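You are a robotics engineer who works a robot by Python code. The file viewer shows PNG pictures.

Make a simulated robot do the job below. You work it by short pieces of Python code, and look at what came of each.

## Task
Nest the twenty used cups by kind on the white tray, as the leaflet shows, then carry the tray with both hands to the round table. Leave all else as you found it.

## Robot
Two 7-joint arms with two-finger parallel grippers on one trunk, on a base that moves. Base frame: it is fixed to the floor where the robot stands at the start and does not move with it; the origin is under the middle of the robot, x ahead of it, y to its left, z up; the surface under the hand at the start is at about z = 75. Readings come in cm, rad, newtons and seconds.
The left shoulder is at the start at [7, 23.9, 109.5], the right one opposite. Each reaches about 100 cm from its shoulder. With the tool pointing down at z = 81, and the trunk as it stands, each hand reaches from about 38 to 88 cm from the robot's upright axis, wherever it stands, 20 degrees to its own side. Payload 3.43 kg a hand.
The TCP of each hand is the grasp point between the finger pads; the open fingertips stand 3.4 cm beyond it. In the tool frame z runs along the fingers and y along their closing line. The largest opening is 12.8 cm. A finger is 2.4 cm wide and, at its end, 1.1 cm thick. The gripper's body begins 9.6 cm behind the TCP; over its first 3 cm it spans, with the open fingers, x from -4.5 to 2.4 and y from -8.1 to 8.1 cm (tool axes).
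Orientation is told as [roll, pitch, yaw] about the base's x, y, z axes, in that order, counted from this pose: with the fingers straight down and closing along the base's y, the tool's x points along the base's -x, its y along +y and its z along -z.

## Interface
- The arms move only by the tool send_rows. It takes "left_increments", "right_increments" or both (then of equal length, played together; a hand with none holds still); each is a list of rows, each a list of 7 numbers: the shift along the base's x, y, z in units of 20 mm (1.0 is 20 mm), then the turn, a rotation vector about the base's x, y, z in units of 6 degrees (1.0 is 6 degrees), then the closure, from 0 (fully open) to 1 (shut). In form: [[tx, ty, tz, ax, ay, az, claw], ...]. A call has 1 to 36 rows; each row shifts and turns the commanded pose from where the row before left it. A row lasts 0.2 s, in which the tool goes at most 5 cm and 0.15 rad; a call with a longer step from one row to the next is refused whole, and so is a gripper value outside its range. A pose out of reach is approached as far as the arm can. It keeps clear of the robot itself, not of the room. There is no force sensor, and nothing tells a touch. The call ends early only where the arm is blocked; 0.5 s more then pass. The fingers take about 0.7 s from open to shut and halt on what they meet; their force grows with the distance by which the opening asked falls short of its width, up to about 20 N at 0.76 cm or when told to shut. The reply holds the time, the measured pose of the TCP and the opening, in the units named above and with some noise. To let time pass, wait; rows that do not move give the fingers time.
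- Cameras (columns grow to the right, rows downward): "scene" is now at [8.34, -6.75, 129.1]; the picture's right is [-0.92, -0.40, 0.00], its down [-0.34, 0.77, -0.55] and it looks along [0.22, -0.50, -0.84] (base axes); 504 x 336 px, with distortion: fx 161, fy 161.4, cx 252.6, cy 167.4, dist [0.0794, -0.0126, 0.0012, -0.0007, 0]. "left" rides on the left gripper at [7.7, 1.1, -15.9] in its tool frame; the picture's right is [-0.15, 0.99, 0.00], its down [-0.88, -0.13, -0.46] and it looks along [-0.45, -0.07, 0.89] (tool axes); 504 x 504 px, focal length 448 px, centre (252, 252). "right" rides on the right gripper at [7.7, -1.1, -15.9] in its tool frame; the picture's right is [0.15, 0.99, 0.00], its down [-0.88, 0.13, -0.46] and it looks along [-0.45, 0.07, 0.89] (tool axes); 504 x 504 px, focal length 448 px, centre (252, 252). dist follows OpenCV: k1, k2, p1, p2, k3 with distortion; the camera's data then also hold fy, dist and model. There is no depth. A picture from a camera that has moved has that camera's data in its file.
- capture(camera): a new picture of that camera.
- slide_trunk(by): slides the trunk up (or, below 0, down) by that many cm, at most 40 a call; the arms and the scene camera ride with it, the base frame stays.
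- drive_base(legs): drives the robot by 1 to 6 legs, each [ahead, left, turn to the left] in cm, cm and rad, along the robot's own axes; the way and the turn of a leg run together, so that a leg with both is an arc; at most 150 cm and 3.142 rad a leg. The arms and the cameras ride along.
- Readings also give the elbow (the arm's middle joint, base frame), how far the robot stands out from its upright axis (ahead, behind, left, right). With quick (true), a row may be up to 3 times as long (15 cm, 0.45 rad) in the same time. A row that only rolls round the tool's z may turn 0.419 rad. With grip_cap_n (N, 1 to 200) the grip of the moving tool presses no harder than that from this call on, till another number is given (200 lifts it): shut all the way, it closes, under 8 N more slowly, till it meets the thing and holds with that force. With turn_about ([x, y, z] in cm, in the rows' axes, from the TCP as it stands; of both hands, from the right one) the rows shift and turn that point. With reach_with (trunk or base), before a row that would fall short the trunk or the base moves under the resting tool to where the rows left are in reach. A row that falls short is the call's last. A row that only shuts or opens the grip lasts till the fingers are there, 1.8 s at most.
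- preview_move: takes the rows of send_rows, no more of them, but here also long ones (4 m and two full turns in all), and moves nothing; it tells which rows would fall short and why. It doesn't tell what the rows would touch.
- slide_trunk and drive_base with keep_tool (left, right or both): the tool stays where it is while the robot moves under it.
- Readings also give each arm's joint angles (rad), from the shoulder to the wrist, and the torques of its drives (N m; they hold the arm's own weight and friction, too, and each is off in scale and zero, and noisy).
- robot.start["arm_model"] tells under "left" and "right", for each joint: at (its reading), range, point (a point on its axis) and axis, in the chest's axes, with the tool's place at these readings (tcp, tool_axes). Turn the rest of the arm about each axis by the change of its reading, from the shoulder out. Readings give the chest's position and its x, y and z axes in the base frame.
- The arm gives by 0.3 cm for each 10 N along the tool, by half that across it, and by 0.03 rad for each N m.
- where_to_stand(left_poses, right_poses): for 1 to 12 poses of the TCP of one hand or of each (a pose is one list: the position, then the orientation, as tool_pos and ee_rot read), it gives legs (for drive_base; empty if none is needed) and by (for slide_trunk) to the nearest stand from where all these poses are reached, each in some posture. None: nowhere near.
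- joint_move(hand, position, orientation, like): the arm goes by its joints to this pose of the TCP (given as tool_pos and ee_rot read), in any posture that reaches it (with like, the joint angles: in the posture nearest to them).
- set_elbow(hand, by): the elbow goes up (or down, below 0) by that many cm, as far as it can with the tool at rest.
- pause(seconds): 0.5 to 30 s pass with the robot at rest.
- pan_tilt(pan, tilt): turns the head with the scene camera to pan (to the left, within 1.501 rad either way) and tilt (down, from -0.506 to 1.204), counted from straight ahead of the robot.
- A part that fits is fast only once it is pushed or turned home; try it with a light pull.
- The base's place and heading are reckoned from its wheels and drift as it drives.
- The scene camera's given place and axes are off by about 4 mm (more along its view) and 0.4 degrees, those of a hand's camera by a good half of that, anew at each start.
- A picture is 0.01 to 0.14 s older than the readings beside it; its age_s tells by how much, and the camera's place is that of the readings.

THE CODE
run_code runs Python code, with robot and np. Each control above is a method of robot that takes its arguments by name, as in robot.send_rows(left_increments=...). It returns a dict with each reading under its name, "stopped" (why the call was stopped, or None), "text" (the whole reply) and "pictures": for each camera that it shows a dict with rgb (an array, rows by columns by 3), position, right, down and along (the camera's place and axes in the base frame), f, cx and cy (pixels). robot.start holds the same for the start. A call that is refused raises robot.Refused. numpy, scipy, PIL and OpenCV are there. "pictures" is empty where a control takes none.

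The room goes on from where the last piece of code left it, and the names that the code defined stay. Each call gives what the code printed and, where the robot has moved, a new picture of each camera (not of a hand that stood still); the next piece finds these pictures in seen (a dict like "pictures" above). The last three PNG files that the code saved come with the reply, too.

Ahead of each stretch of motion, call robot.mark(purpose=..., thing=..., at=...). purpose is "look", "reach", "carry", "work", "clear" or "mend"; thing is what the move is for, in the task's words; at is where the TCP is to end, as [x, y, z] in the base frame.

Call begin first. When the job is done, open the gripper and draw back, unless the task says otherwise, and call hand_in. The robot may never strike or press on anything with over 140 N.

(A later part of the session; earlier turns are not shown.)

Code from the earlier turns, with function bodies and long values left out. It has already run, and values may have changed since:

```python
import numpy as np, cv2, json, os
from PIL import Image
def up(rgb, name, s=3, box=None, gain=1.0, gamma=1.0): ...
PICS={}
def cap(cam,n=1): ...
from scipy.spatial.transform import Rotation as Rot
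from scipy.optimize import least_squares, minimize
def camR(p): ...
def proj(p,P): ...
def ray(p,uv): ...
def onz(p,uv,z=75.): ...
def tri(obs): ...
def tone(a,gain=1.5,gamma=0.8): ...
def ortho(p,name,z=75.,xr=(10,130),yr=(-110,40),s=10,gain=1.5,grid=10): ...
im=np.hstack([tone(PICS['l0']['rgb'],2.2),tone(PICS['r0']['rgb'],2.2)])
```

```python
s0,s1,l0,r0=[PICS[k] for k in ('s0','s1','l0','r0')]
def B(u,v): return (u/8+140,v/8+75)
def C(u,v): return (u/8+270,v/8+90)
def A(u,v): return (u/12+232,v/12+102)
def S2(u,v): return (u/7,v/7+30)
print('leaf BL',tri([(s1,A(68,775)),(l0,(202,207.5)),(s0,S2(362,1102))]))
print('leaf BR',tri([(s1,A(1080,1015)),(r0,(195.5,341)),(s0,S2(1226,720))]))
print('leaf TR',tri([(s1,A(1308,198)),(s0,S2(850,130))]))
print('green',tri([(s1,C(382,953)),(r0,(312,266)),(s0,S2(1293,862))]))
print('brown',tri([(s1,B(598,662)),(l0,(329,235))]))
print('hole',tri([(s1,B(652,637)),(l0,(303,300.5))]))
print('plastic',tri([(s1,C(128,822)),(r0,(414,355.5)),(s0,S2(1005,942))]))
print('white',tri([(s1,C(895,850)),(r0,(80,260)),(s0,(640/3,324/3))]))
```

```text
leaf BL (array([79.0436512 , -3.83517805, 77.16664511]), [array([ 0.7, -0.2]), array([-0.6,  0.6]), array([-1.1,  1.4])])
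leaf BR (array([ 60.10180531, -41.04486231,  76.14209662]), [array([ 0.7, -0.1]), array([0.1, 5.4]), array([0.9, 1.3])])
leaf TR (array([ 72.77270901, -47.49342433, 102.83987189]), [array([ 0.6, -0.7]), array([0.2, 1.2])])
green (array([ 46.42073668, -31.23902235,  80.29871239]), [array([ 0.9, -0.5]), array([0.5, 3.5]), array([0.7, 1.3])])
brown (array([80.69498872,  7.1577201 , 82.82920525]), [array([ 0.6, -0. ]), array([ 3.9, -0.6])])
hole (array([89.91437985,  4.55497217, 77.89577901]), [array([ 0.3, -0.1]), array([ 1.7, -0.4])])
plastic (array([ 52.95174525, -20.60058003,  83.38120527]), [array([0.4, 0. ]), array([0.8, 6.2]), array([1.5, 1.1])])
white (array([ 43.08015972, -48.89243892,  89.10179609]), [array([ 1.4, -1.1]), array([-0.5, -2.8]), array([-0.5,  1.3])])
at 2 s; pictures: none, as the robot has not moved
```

```python
def rect_plane(p,O,U,V,ur,vr,s,gain=1.2,gamma=1.0):
    us=np.arange(ur[0],ur[1],1/s); vs=np.arange(vr[1],vr[0],-1/s)
    Vv,Uu=np.meshgrid(vs,us,indexing='ij')
    P=O+Uu[...,None]*U+Vv[...,None]*V
    uv=proj(p,P).astype(np.float32)
    return cv2.remap(tone(p['rgb'],gain,gamma),uv[...,0]-0.5,uv[...,1]-0.5,cv2.INTER_LANCZOS4)
BL=np.array([79.04,-3.84,76.4]);BR=np.array([60.1,-41.04,76.4]);TR=np.array([72.77,-47.5,102.84])
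U=(BR-BL)/np.linalg.norm(BR-BL); V=TR-BR; V-=U*(V@U); print(np.linalg.norm(BR-BL),np.linalg.norm(V)); V/=np.linalg.norm(V)
Image.fromarray(rect_plane(s0,BL,U,V,(-2,44),(-2,32),32)).save('a.png')
Image.fromarray(np.hstack([rect_plane(p,BL,U,V,(30,43),(0,14),55) for p in (s0,s1)])).save('b.png')
```

```text
41.744024722108435 30.022225647004834
at 2 s; pictures: a.png, b.png
```

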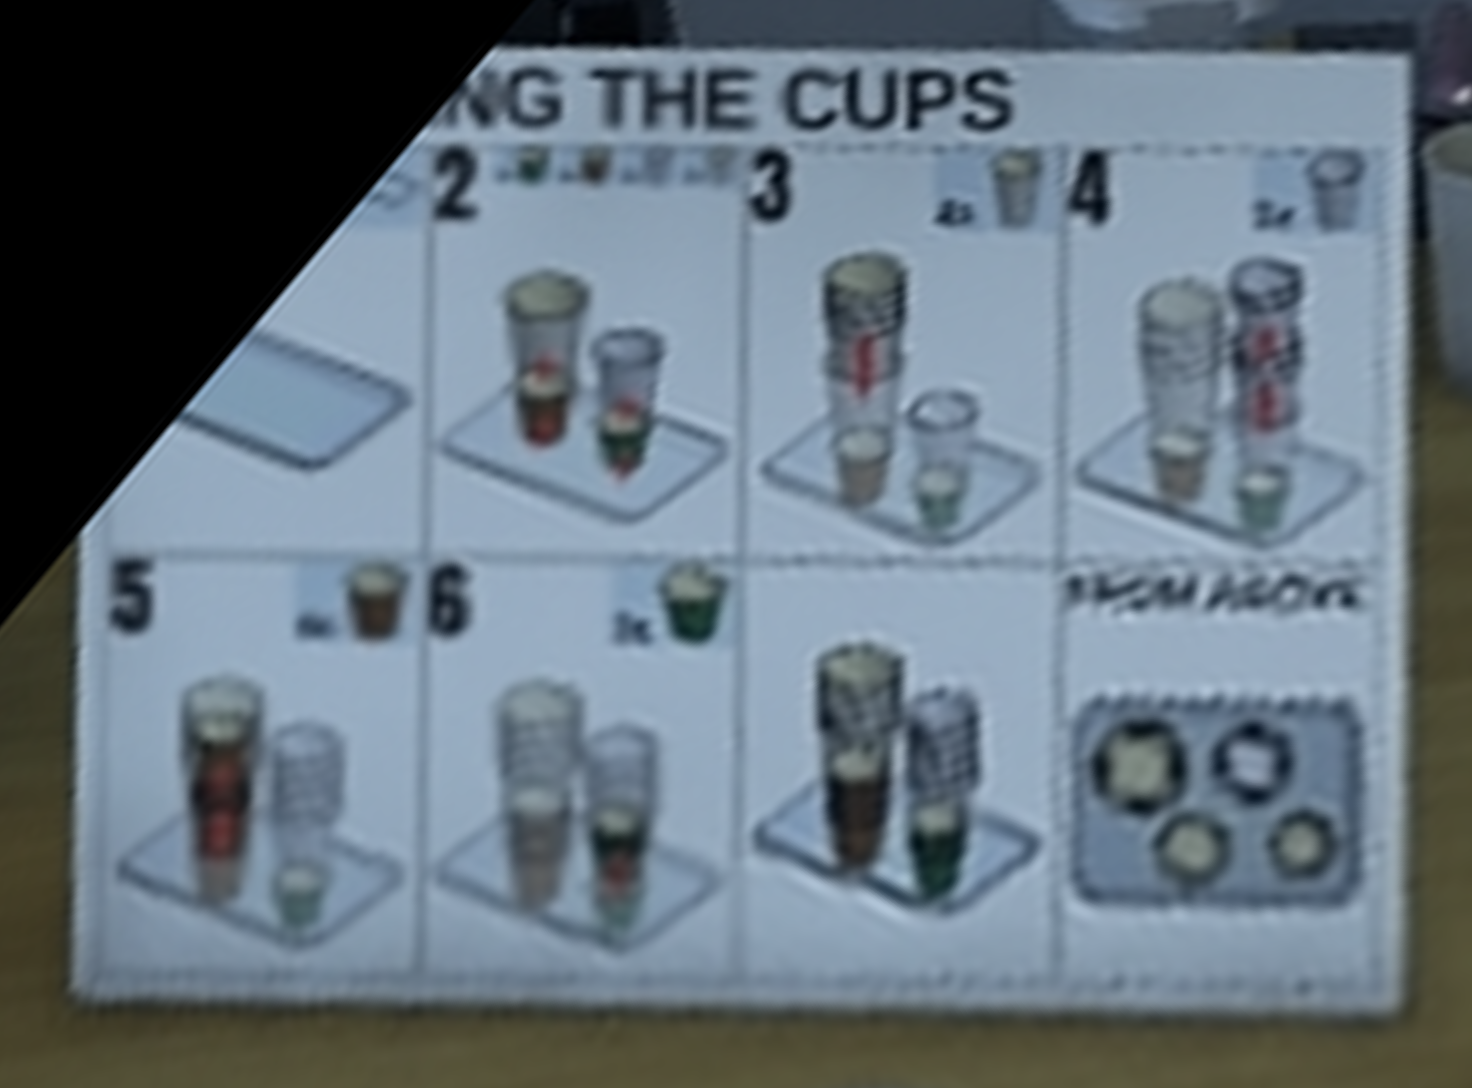

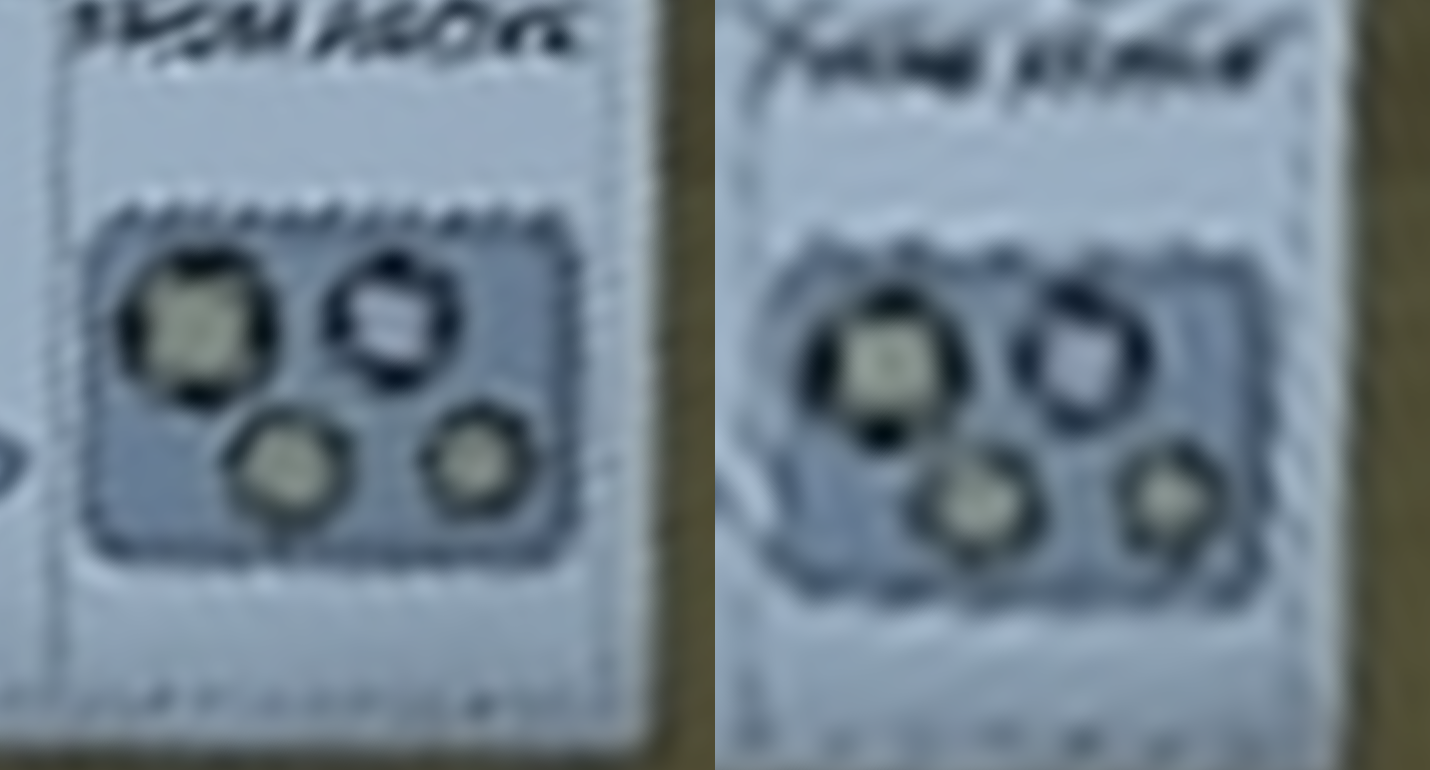

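```python
ortho(s1,'a.png',z=0,xr=(-20,220),yr=(-160,160),s=4,gain=2.2,grid=20)
up(s1['rgb'],'b.png',6,box=(0,40,230,260),gain=3.5,gamma=0.7)
for uv in [(235,0),(1008,322),(670,178)]:
    print('desk edge',onz(r0,np.array(uv)/2,76))
for z in (10,20,30):
  print(z,[np.round(onz(r0,np.array(uv)/2,z),1) for uv in [(700,0),(780,92),(1008,128)]],[np.round(onz(s1,np.array(uv)/3,z),1) for uv in [(665,985),(800,958),(850,1005)]])
print(tri([(r0,(780/2,92/2)),(s1,(800/3,958/3))]))
```

```text
desk edge [ 27.58282762 -50.02147835  76.        ]
desk edge [ 35.22872359 -15.51210479  76.        ]
desk edge [ 31.46875326 -31.95161196  76.        ]
10 [array([ 20.5, -20.2,  10. ]), array([27.6, -9.6, 10. ]), array([27.4, 16. , 10. ])] [array([30.2, 12.4, 10. ]), array([ 29.8, -11.5,  10. ]), array([ 23.2, -18.6,  10. ])]
20 [array([ 21.2, -22. ,  20. ]), array([ 27.6, -12.5,  20. ]), array([27.5, 10.7, 20. ])] [array([28.9, 11.2, 20. ]), array([ 28.5, -10.7,  20. ]), array([ 22.4, -17.2,  20. ])]
30 [array([ 21.9, -23.9,  30. ]), array([ 27.6, -15.3,  30. ]), array([27.5,  5.5, 30. ])] [array([27.5, 10.1, 30. ]), array([27.2, -9.8, 30. ]), array([ 21.7, -15.8,  30. ])]
(array([ 28.27549389, -11.18074372,  16.37937105]), [array([0.3, 3.6]), array([0.7, 1.7])])
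at 2 s; pictures: a.png, b.png
```

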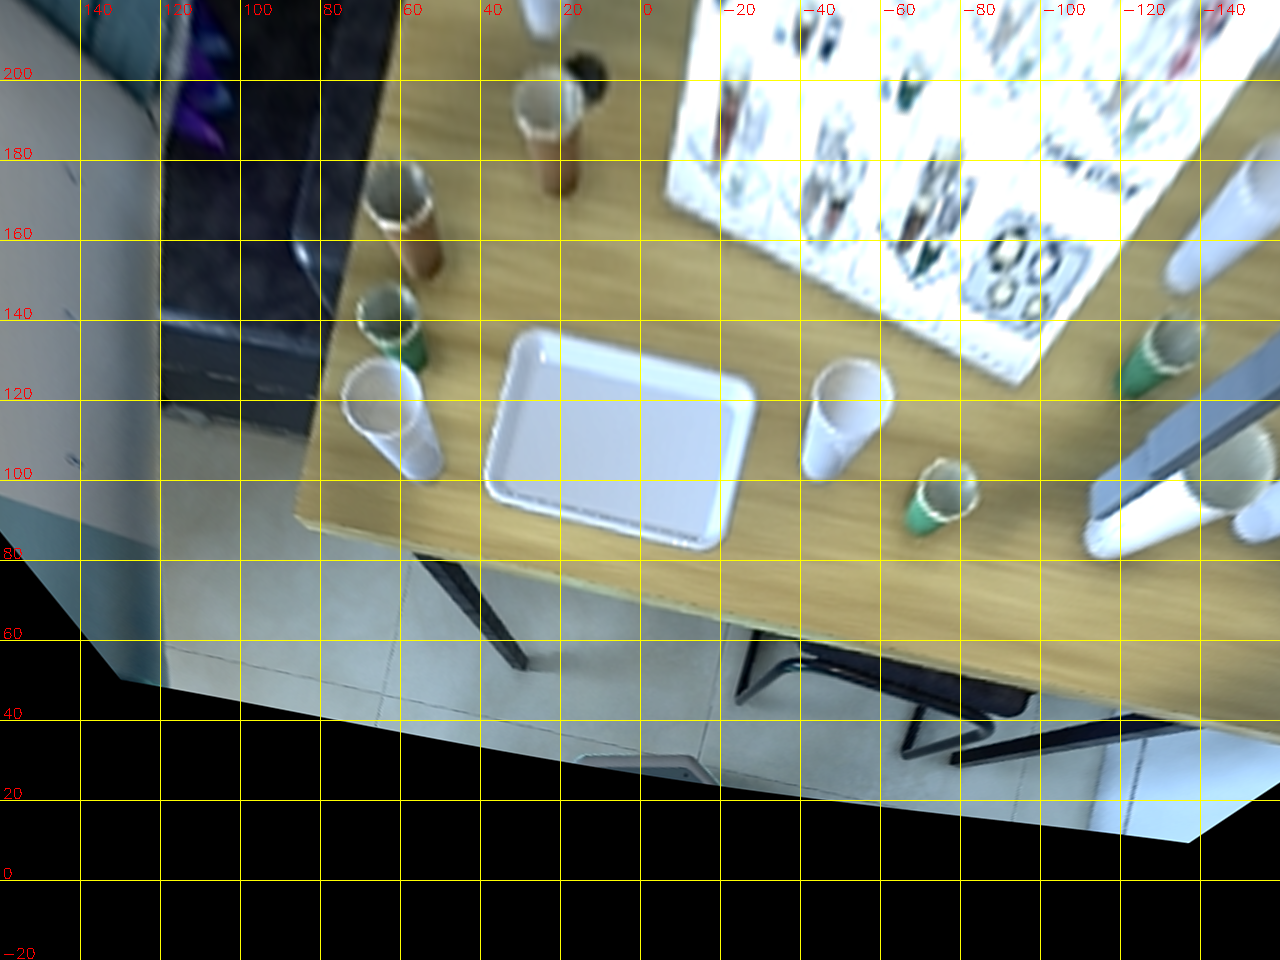

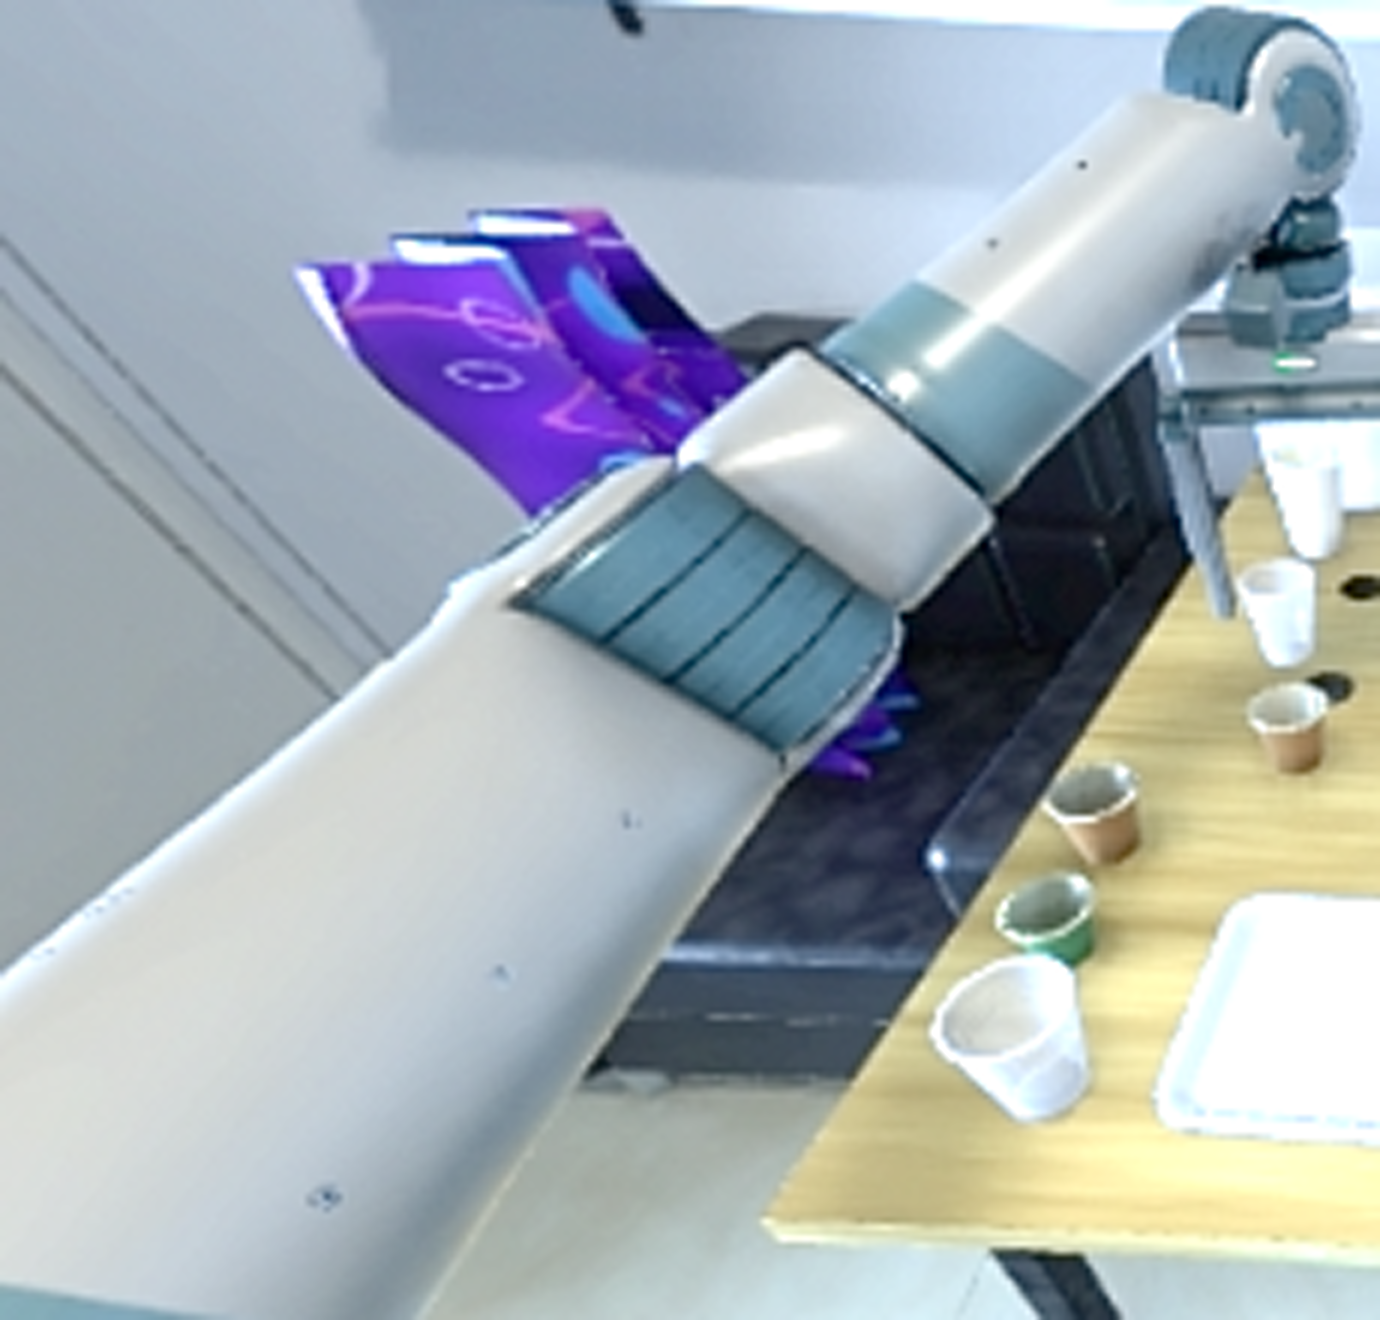

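```python
robot.mark(purpose='reach',thing='the first brown and green cups (trunk to working height)',at=[72.25,1.66,99.62])
r=robot.slide_trunk(by=14,keep_tool='both')
print(r['text'])
ST=r
PICS['s2']=cap('scene',10); PICS['l1']=cap('left',3); PICS['r1']=cap('right',3)
for k in ('s2','l1','r1'): print({a:b for a,b in PICS[k].items() if a!='rgb'})
up(PICS['s2']['rgb'],'a.png',5,box=(140,80,440,280),gain=1.5,gamma=0.8)
```

```text
time_s: 4.4
left_tool_pos: [72.12, 1.82, 99.47]
left_ee_rot: [0.002, 0.003, 0.0]
left_width: 12.8
left_joint angles: [1.344, 0.105, -1.091, 1.119, 1.152, -1.862, 0.897]
left_joint torques: [33.74, -1.38, 7.11, 3.11, -0.12, -0.24, 0.13]
left_elbow: [49.33, 25.42, 115.13]
right_tool_pos: [35.17, -38.6, 99.63]
right_ee_rot: [0.002, 0.001, 0.002]
right_width: 12.82
right_joint angles: [0.916, 1.415, -0.846, 2.506, -1.569, 1.689, -2.087]
right_joint torques: [9.4, 11.41, 8.2, -1.2, 0.23, 0.26, 0.1]
right_elbow: [15.2, -65.73, 119.38]
trunk travel left (down, up): [-71.5, 22.5]
robot x, y, heading: [0.04, -0.01, -0.001]
stands out: [77.8, 29.9, 34.0, 73.7]
chest position: [0.43, -0.19, 123.17]
chest axes: [[1.0, 0.0, -0.0039], [0.0, 1.0, 0.0018], [0.0039, -0.0018, 1.0]]
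head pan, tilt: [-0.15, 0.7]
{'position': array([ 14.05,  -1.55, 145.09]), 'right': array([-0.1502, -0.9887, -0.0012]), 'down': array([-0.6398,  0.0982, -0.7622]), 'along': array([ 0.7537, -0.1137, -0.6473]), 'f': 161.0, 'cx': 252.6, 'cy': 167.4, 'fy': 161.4, 'dist': array([ 0.0794, -0.0126,  0.0012, -0.0007,  0.    ]), 'model': 'radial', 'age_s': 0.118}
{'position': array([ 64.6 ,   2.78, 115.47]), 'right': array([0.1463, 0.9892, 0.0013]), 'down': array([ 0.882 , -0.1311,  0.4528]), 'along': array([ 0.448 , -0.0651, -0.8917]), 'f': 447.7, 'cx': 252.0, 'cy': 252.0, 'age_s': 0.117}
{'position': array([ 27.64, -39.59, 115.51]), 'right': array([-0.1468,  0.9892,  0.0013]), 'down': array([0.8811, 0.1301, 0.4546]), 'along': array([ 0.4496,  0.0679, -0.8906]), 'f': 447.7, 'cx': 252.0, 'cy': 252.0, 'age_s': 0.135}
at 4 s; pictures: scene, a.png
```

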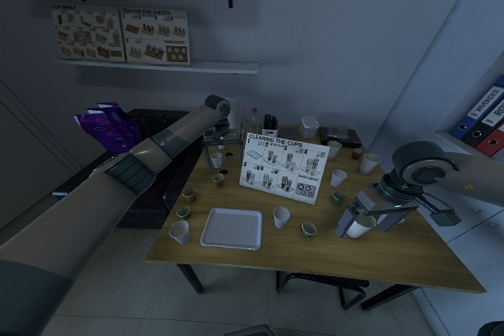

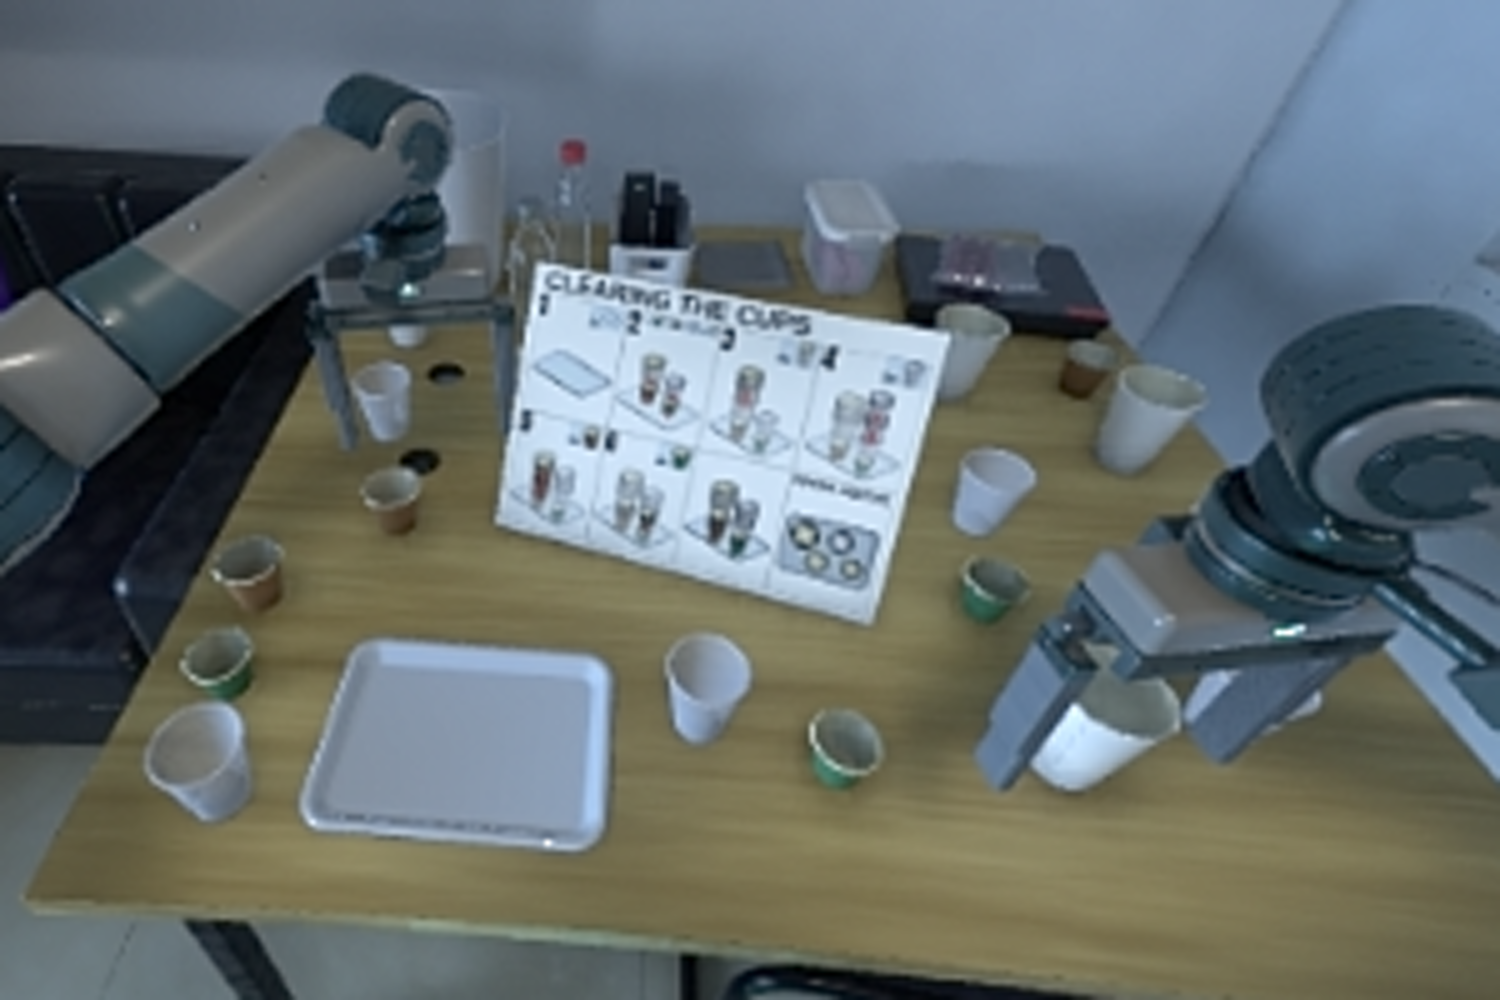

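```python
from scipy.ndimage import map_coordinates, gaussian_filter1d
for k,p in PICS.items():
    p['cam']={'s':'scene','l':'left','r':'right'}[k[0]]; p['stand']=0; p['name']=k
CAL={c:np.zeros(6) for c in ('scene','left','right')}
STANDS={0:np.zeros(3)}   # odometry -> world correction (dx,dy,dtheta) about the origin
STAND=0
def Rz(a): return Rot.from_rotvec([0,0,a]).as_matrix()
def corr(p,cal=None,stand=None):
    d=CAL[p['cam']] if cal is None else cal
    s=STANDS[p['stand']] if stand is None else stand
    R=camR(p); pos=np.array(p['position'])+d[3:]@R
    R2=Rot.from_rotvec(d[:3]).as_matrix().T@R
    W=Rz(s[2]); pos=W@pos+np.array([s[0],s[1],0]); R2=R2@W.T
    q=dict(p); q['position']=pos; q['right'],q['down'],q['along']=R2; return q
def circ(c,r,n=72,a0=0,a1=2*np.pi):
    a=np.linspace(a0,a1,n,endpoint=False)
    return np.stack([c[0]+r*np.cos(a),c[1]+r*np.sin(a),np.full(n,float(c[2]))],-1)
def samp(img,uv): return map_coordinates(img,[uv[...,1]-0.5,uv[...,0]-0.5],order=1,mode='nearest')
def rim_edges(p,c,r,w=4,n=72,thr=0.06,mask=None):
    q=corr(p); uv=proj(q,circ(c,r,n)); 
    t=np.roll(uv,-1,0)-np.roll(uv,1,0); nn=np.stack([t[:,1],-t[:,0]],-1); nn/=np.linalg.norm(nn,axis=1,keepdims=True)+1e-9
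    cen=uv.mean(0); nn*=np.sign(((uv-cen)*nn).sum(1))[:,None]
    img=np.log(p['rgb'][...,2].astype(float)+8)
    ss=np.arange(-w-2,w+2.01,0.25); pts=uv[:,None]+ss[None,:,None]*nn[:,None]
    pr=samp(img,pts); g=-gaussian_filter1d(pr,2.5,axis=1,order=1)*4
    g[:,np.abs(ss)>w]=-1
    i=g.argmax(1); s=ss[i]; gm=g[np.arange(n),i]
    e=uv+s[:,None]*nn; H,W=img.shape
    ok=(gm>thr)&(np.abs(s)<w-0.1)&(e[:,0]>1)&(e[:,0]<W-1)&(e[:,1]>1)&(e[:,1]<H-1)
    if mask is not None: ok&=samp(mask.astype(float),e)<0.01
    return e[ok]
def circ_res(q,e,c,r):
    # signed distance (px) of image points e from the picture of the horizontal circle c,r
    P=onz(q,e,c[2]); d=P[:,:2]-np.array(c[:2]); L=np.linalg.norm(d,axis=1,keepdims=True); u=d/L
    Q=np.c_[np.array(c[:2])+u*r,np.full(len(e),c[2])]; T=np.c_[-u[:,1],u[:,0],np.zeros(len(e))]
    a=proj(q,Q); t=proj(q,Q+0.01*T)-a; t/=np.linalg.norm(t,axis=1,keepdims=True)
    return (e-a)[:,0]*t[:,1]-(e-a)[:,1]*t[:,0]
def fit_rim(p,c,r,free='xy',ws=(8,4,2),mask=None,thr=0.06):
    c=np.array(c,float); q=corr(p)
    for w in ws:
        e=rim_edges(p,c,r,w,mask=mask,thr=thr)
        if len(e)<8: return c,r,e,9.
        def unp(x):
            return np.array([x[0],x[1],x[2] if 'z' in free else c[2]]), (x[3] if 'r' in free else r)
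        x0=np.r_[c,r]
        s=least_squares(lambda x:np.r_[circ_res(q,e,*unp(x)),1e-3*(x-x0)],x0,loss='cauchy',f_scale=max(0.4,w/6)); c,r=unp(s.x)
    res=circ_res(q,e,c,r); ok=np.abs(res)<1.0
    return c,r,e[ok],res[ok].std()
def overlay(p,items,s=2,box=None,gain=2.0,pts=None):
    q=corr(p); im=tone(p['rgb'],gain); x0=y0=0
    if box is not None: x0,y0,x1,y1=box; im=im[y0:y1,x0:x1]
    im=cv2.resize(im,None,fx=s,fy=s,interpolation=cv2.INTER_CUBIC)
    for P in items:
        uv=(proj(q,P)-[x0,y0])*s-0.5
        for u in uv:
            if abs(u[0])<5000 and abs(u[1])<5000: cv2.circle(im,(int(round(u[0])),int(round(u[1]))),1,(255,0,0),-1)
    if pts is not None:
        for u in (np.array(pts)-[x0,y0])*s-0.5: cv2.circle(im,(int(round(u[0])),int(round(u[1]))),1,(0,255,255),-1)
    return im
def save(im,name): Image.fromarray(im).save(name)
s2=PICS['s2']
def S(u,v): return (u/5+140,v/5+80)
# first guesses from the scene pictures (rim centres)
g={'G1':(C(382,953),S(846,738)),'G2':(B(275,932),S(217,654)),'G3':(C(640,688),S(996,576)),
   'B1':(B(598,662),S(391,487)),'B2':(B(336,775),S(247,559)),'B3':(C(786,336),S(1090,352)),
   'P1':(C(128,822),S(708,665)),'P2':(B(222,1063),S(197,741)),'P3':(B(582,488),S(382,377)),'P4':(C(640,503),S(999,468)),
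   'W3':(C(928,372),S(1160,387))}
for k,(a,b) in g.items(): print(k,tri([(s1,a),(s2,b)]))
for k,a,b in [('TL',A(178,58),S(537,264)),('TR',A(1308,198),S(952,333)),('BL',A(68,775),S(496,524)),('BR',A(1080,1015),S(874,623)),('corner',(385/3,731/3),S(26,902)),('hole1',B(652,637),S(419,461)),('hole2',B(697,503),S(446,373))]:
    print(k,tri([(s1,a),(s2,b)]))
```

```text
G1 (array([ 47.83911217, -32.02041954,  77.97425835]), [array([-0.4, -0.2]), array([0.4, 0.2])])
G2 (array([64.769328  , 24.18981378, 78.78310388]), [array([ 0.1, -0. ]), array([-0.1,  0. ])])
G3 (array([ 62.32938276, -54.28735476,  78.89927699]), [array([-0.3, -0.1]), array([0.3, 0.1])])
B1 (array([82.08169539,  7.73272121, 81.8244298 ]), [array([-0.1,  0. ]), array([ 0.1, -0. ])])
B2 (array([74.50873806, 22.34185819, 80.95115678]), [array([-0.1,  0. ]), array([ 0., -0.])])
B3 (array([ 95.2894814 , -86.22175595,  81.06638866]), [array([-0.3, -0.1]), array([0.2, 0.1])])
P1 (array([ 54.12413421, -20.90008994,  82.03281468]), [array([-0.3, -0.1]), array([0.3, 0.1])])
P2 (array([53.31025926, 22.70364831, 82.90893673]), [array([ 0.3, -0.2]), array([-0.3,  0.2])])
P3 (array([99.55342364,  8.74293643, 84.5942993 ]), [array([ 0., -0.]), array([-0.,  0.])])
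P4 (array([ 72.2720757 , -58.47801232,  84.47288194]), [array([-0.1, -0. ]), array([0.1, 0. ])])
W3 (array([ 80.26179589, -81.8835301 ,  86.71367033]), [array([-0.5, -0.1]), array([0.4, 0.2])])
TL (array([ 92.18751708, -10.55534549, 102.81627044]), [array([-0.1,  0. ]), array([ 0., -0.])])
TR (array([ 73.46383671, -47.89169865, 102.21325626]), [array([0., 0.]), array([-0., -0.])])
BL (array([79.29211831, -3.48539965, 76.8669371 ]), [array([ 0.1, -0. ]), array([-0.1,  0. ])])
BR (array([ 61.41232729, -41.77613465,  74.56779564]), [array([-0.1, -0. ]), array([0.1, 0. ])])
corner (array([46.91195512, 35.76184691, 75.04678672]), [array([-0.,  0.]), array([ 0., -0.])])
hole1 (array([92.82911414,  5.09875901, 75.82066555]), [array([-0.2,  0. ]), array([ 0.2, -0. ])])
hole2 (array([111.12928548,   1.04868308,  76.1360911 ]), [array([ 0., -0.]), array([-0.,  0.])])
at 4 s; pictures: none, as the robot has not moved
```

```python
R0=np.diag([-1.,1,-1])
def rpy2R(o): return Rot.from_euler('xyz',o).as_matrix()@R0
def R2rpy(R): return Rot.from_matrix(R@R0).as_euler('xyz')
def attach(p,st):
    p['st']={k:v for k,v in st.items() if k not in('pictures','text','arm_model')}
for k in ('s0','s1','l0','r0'): attach(PICS[k],robot.start)
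for k in ('s2','l1','r1'): attach(PICS[k],ST)
def toW(P,stand):
    s=STANDS[stand]; return np.asarray(P,float)@Rz(s[2]).T+np.array([s[0],s[1],0])
def toO(P,stand=None):
    s=STANDS[STAND if stand is None else stand]; return (np.asarray(P,float)-np.array([s[0],s[1],0]))@Rz(s[2])
def toolpose(st,h,stand):
    return toW(st[h+'_tool_pos'],stand), Rz(STANDS[stand][2])@rpy2R(st[h+'_ee_rot'])
def box8(x,y,z): return np.array([[a,b,c] for a in x for b in y for c in z],float)
def grip_mask(p,dil=3):
    q=corr(p); H,W=p['rgb'].shape[:2]; m=np.zeros((H,W),np.uint8)
    for h in ('left','right'):
        t,R=toolpose(p['st'],h,p['stand']); w=p['st'][h+'_width']/2
        parts=[box8((-4.5,2.5),(-8.3,8.3),(-9.5,-12.6))]
        for sg in (1,-1):
            parts+=[box8((-1.25,1.25),(sg*w,sg*(w+1.2)),(3.5,-9.6)),box8((-1.25,1.25),(sg*w,sg*(w+1.9)),(0,-9.6))]
        if h!=p['cam']: parts+=[box8((-4.5,4.5),(-6,6),(-12,-28)),box8((4,10),(-3.5,3.5),(-14.5,-20))]
        for b in parts:
            P=t+b@R.T
            dz=(P-q['position'])@q['along']
            if (dz<0.3).any():
                if h!=p['cam']: continue
            uv=proj(q,P); uv=uv[uv[:,0]>-9000]
            if len(uv)<3: continue
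            cv2.fillConvexPoly(m,cv2.convexHull(np.clip(uv,-3000,3000).astype(np.int32)),1)
    return cv2.dilate(m,np.ones((2*dil+1,2*dil+1),np.uint8)) if dil else m
KIND={'G':[79.7,2.85],'B':[81.3,3.15],'P':[83.6,3.55],'W':[88.0,4.1]}
CUPS={'G1':(46.7,-31.3),'G2':(64,23.8),'G3':(61.5,-53.5),'B1':(82,7.6),'B2':(74.2,22.2),'B3':(95,-86),
      'P1':(52.9,-20.4),'P2':(52.8,22.4),'P3':(100.5,8.9),'P4':(73,-59.3),'P5':(45.5,-67),
      'W1':(43.8,-49.8),'W2':(58.5,-74),'W3':(79,-80),'W4':(97,-71),'W5':(123,6)}
CUPS={k:np.array(v,float) for k,v in CUPS.items()}
def rimc(k): return np.r_[CUPS[k],KIND[k[0]][0]], KIND[k[0]][1]
ims=[]
for pn in ('l0','r0'):
    p=PICS[pn]; im=overlay(p,[circ(*rimc(k)) for k in CUPS],s=2)
    m=cv2.resize(grip_mask(p,0),None,fx=2,fy=2); cs,_=cv2.findContours(m,cv2.RETR_LIST,cv2.CHAIN_APPROX_NONE); cv2.drawContours(im,cs,-1,(0,255,0),1); ims.append(im)
save(ims[0],'a.png'); save(ims[1],'b.png')
save(overlay(s1,[circ(*rimc(k),n=36) for k in CUPS],s=5,box=(140,90,440,245),gain=1.5),'c.png')
```

```text
at 4 s; pictures: a.png, b.png, c.png
```

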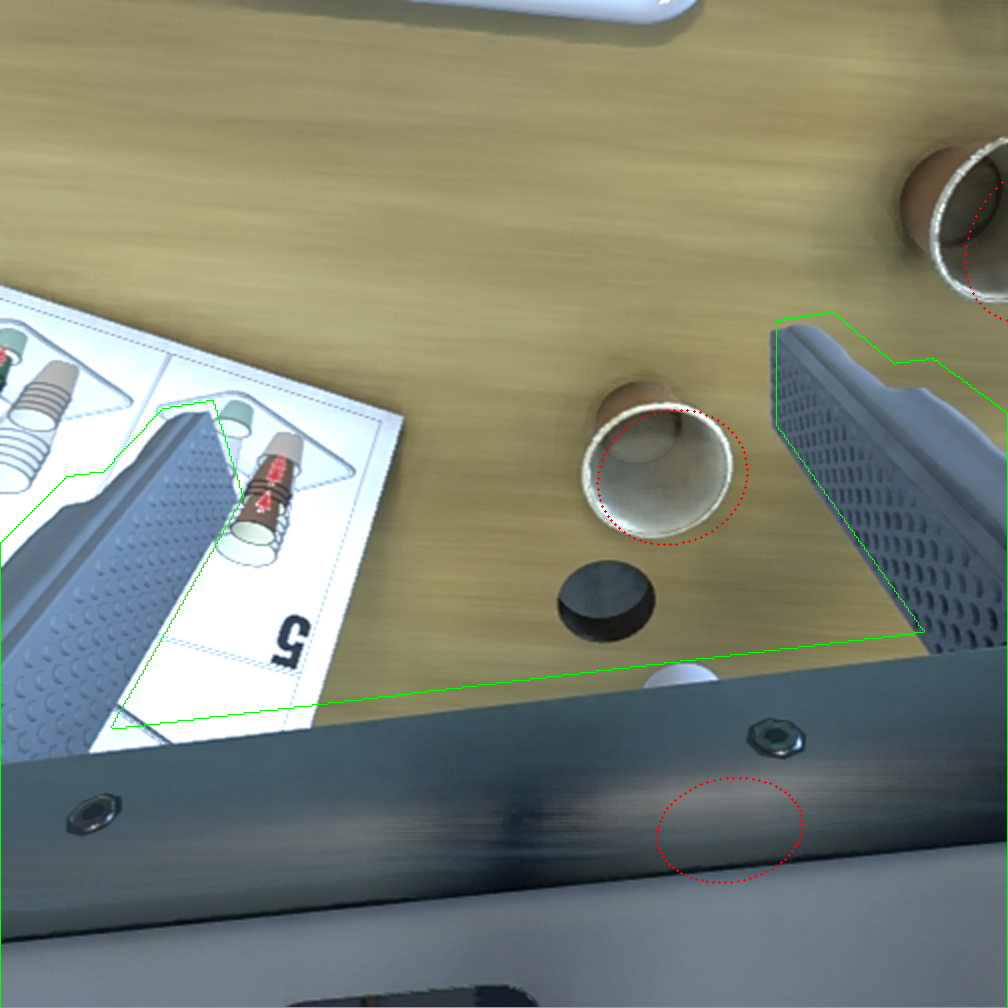

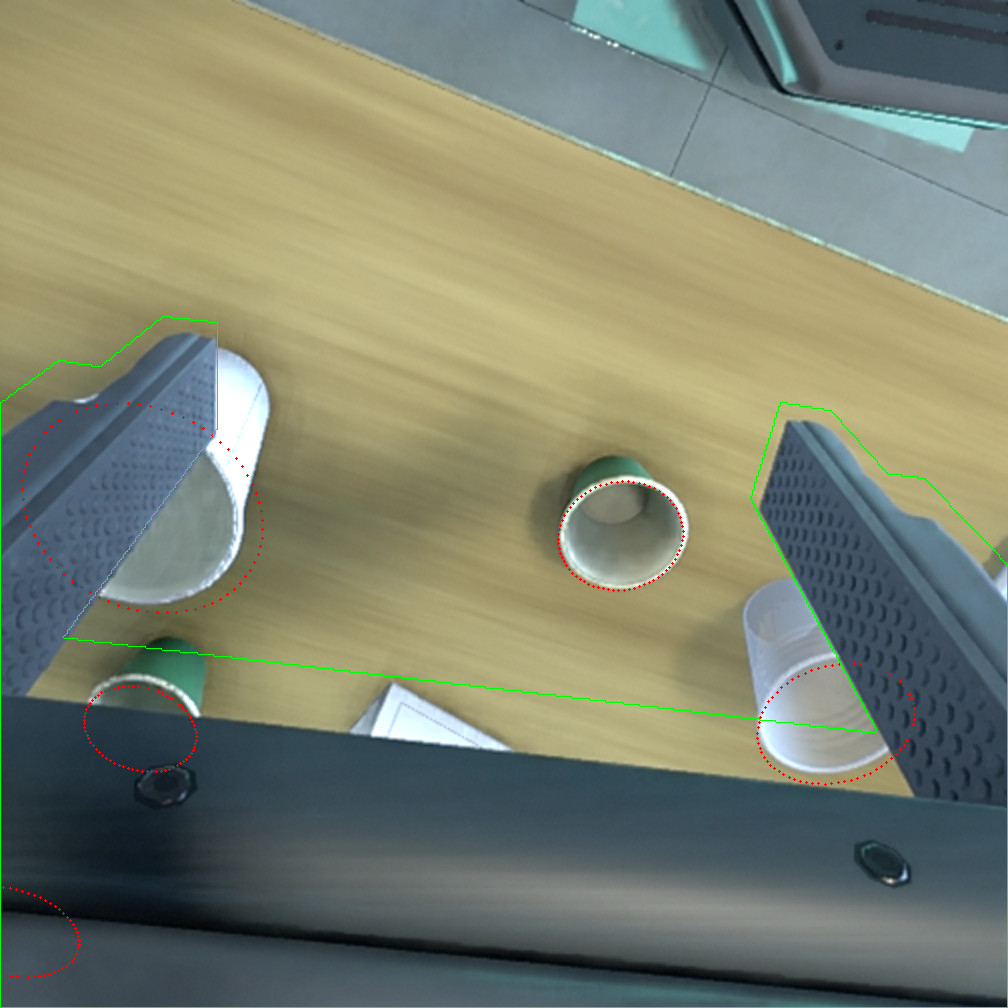

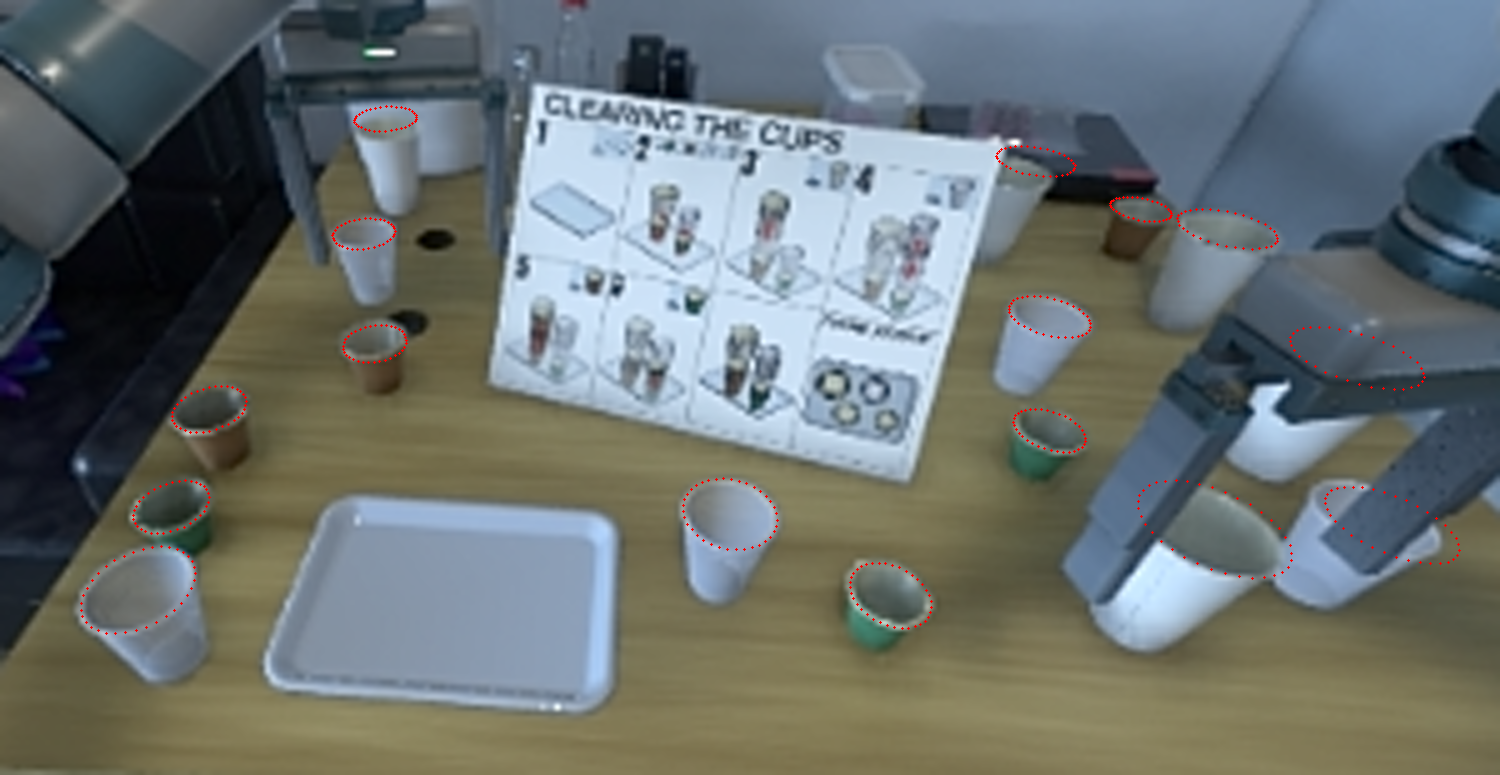

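```python
RIMOBS=[]  # (picname, cupkey, edgepoints)
def add_rim(pn,k,start=None,ws=None,free='xy',verbose=True,minn=14):
    p=PICS[pn]; c,r=rimc(k)
    if start is not None: c=onz(corr(p),np.array(start,float),c[2])
    if ws is None: ws=(2,1.5,1.2) if p['cam']=='scene' else (8,4,2.5,2)
    m=p.setdefault('mask',grip_mask(p,1 if p['cam']=='scene' else 3))
    c2,r2,e,sd=fit_rim(p,c,r,free=free,ws=ws,mask=m)
    if verbose: print(pn,k,np.round(c2,2),round(r2,2),len(e),round(sd,2))
    if len(e)>=minn:
        RIMOBS[:]=[o for o in RIMOBS if not(o[0]==pn and o[1]==k)]; RIMOBS.append((pn,k,e))
    return c2,r2,e
def grip_mask(p,dil=3):
    q=corr(p); H,W=p['rgb'].shape[:2]; m=np.zeros((H,W),np.uint8)
    for h in ('left','right'):
        t,R=toolpose(p['st'],h,p['stand']); w=p['st'][h+'_width']/2
        parts=[box8((-4.5,2.3),(-8.3,8.3),(-9.6,-12.6))]
        for sg in (1,-1):
            parts+=[box8((-1.2,1.2),(sg*w,sg*(w+1.1)),(3.4,-9.6)),box8((-1.2,1.2),(sg*w,sg*(w+1.6)),(-0.3,-9.6))]
        if h!=p['cam']: parts+=[box8((-4.5,4.5),(-6,6),(-12,-28)),box8((4,10),(-3.5,3.5),(-14.5,-20))]
        for b in parts:
            P=t+b@R.T
            dz=(P-q['position'])@q['along']
            if (dz<0.3).any() and h!=p['cam']: continue
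            uv=proj(q,P); uv=uv[uv[:,0]>-9000]
            if len(uv)<3: continue
            cv2.fillConvexPoly(m,cv2.convexHull(np.clip(uv,-3000,3000).astype(np.int32)),1)
    return cv2.dilate(m,np.ones((2*dil+1,2*dil+1),np.uint8)) if dil else m
KIND['W'][0]=87.3
for k,(a,b) in g.items():
    add_rim('s1',k,a,free='xyr'); add_rim('s2',k,b,free='xyr')
add_rim('s0','G1',S2(1293,862),free='xyr'); add_rim('s0','P1',S2(1005,942),free='xyr'); add_rim('s0','W1',(640/3,324/3),free='xyr'); add_rim('s1','W1',C(895,850),free='xyr')
for pn in('l0','l1'):
    add_rim(pn,'B1',(329,235),free='xyr'); add_rim(pn,'B2',(508,109),free='xyr')
for pn in('r0','r1'):
    PICS[pn]['mask']=grip_mask(PICS[pn],2); PICS[pn]['mask'][300:390,370:425]=0
    add_rim(pn,'G1',(312,266),free='xyr'); add_rim(pn,'P1',(414,355.5),free='xyr'); add_rim(pn,'W1',(64,250),free='xyr')
save(overlay(s1,[],s=5,box=(140,90,440,245),gain=1.5,pts=np.vstack([o[2] for o in RIMOBS if o[0]=='s1'])),'c.png')
save(np.hstack([overlay(PICS[pn],[],s=2,box=(0,50,504,400),pts=np.vstack([o[2] for o in RIMOBS if o[0]==pn])) for pn in ('l0','r0')])[:,500:],'a.png')
```

```text
s1 G1 [ 46.82 -31.13  79.7 ] 3.12 72 0.24
s2 G1 [ 46.83 -30.98  79.7 ] 3.12 72 0.17
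s1 G2 [64.08 23.83 79.7 ] 3.24 72 0.27
s2 G2 [63.96 23.72 79.7 ] 3.21 72 0.27
s1 G3 [ 61.4  -53.51  79.7 ] 3.23 56 0.26
s2 G3 [ 61.3  -53.63  79.7 ] 3.66 34 0.22
s1 B1 [82.66  7.88 81.3 ] 3.52 72 0.23
s2 B1 [82.53  7.93 81.3 ] 3.55 72 0.2
s1 B2 [73.95 22.23 81.3 ] 3.52 60 0.35
s2 B2 [74.02 22.3  81.3 ] 3.58 71 0.45
s1 B3 [ 94.27 -86.77  81.3 ] 3.93 46 0.34
s2 B3 [ 94.51 -85.85  81.3 ] 3.37 57 0.4
s1 P1 [ 52.73 -20.2   83.6 ] 3.79 61 0.3
s2 P1 [ 52.8  -20.11  83.6 ] 3.8 65 0.33
s1 P2 [52.7  22.51 83.6 ] 3.77 67 0.35
s2 P2 [52.69 22.48 83.6 ] 3.77 63 0.34
s1 P3 [100.01   9.91  83.6 ] 4.75 33 0.28
s2 P3 [100.05   9.35  83.6 ] 4.24 38 0.28
s1 P4 [ 73.1  -59.28  83.6 ] 3.75 57 0.35
s2 P4 [ 72.79 -58.87  83.6 ] 3.8 60 0.37
s1 W3 [ 77.02 -81.83  87.3 ] 6.51 17 0.24
s2 W3 [ 76.64 -82.82  87.3 ] 7.65 18 0.23
s0 G1 [ 47.52 -31.95  79.7 ] 3.17 72 0.22
s0 P1 [ 53.58 -20.95  83.6 ] 3.7 57 0.31
s0 W1 [ 44.81 -51.18  87.3 ] 4.4 48 0.36
s1 W1 [ 44.57 -49.25  87.3 ] 5.02 20 0.29
l0 B1 [81.58  6.99 81.3 ] 3.16 72 0.17
l0 B2 [73.2  20.77 81.3 ] 3.08 32 0.35
l1 B1 [81.37  6.86 81.3 ] 3.17 72 0.17
l1 B2 [72.99 20.66 81.3 ] 3.07 33 0.25
r0 G1 [ 46.49 -31.2   79.7 ] 2.94 72 0.17
r0 P1 [ 52.23 -20.59  83.6 ] 3.57 36 0.29
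r0 W1 [ 43.97 -50.67  87.3 ] 4.14 23 0.18
r1 G1 [ 46.52 -31.26  79.7 ] 2.95 72 0.15
r1 P1 [ 52.28 -20.65  83.6 ] 3.56 35 0.21
r1 W1 [ 44.02 -50.73  87.3 ] 4.13 23 0.12
at 4 s; pictures: c.png, a.png
```

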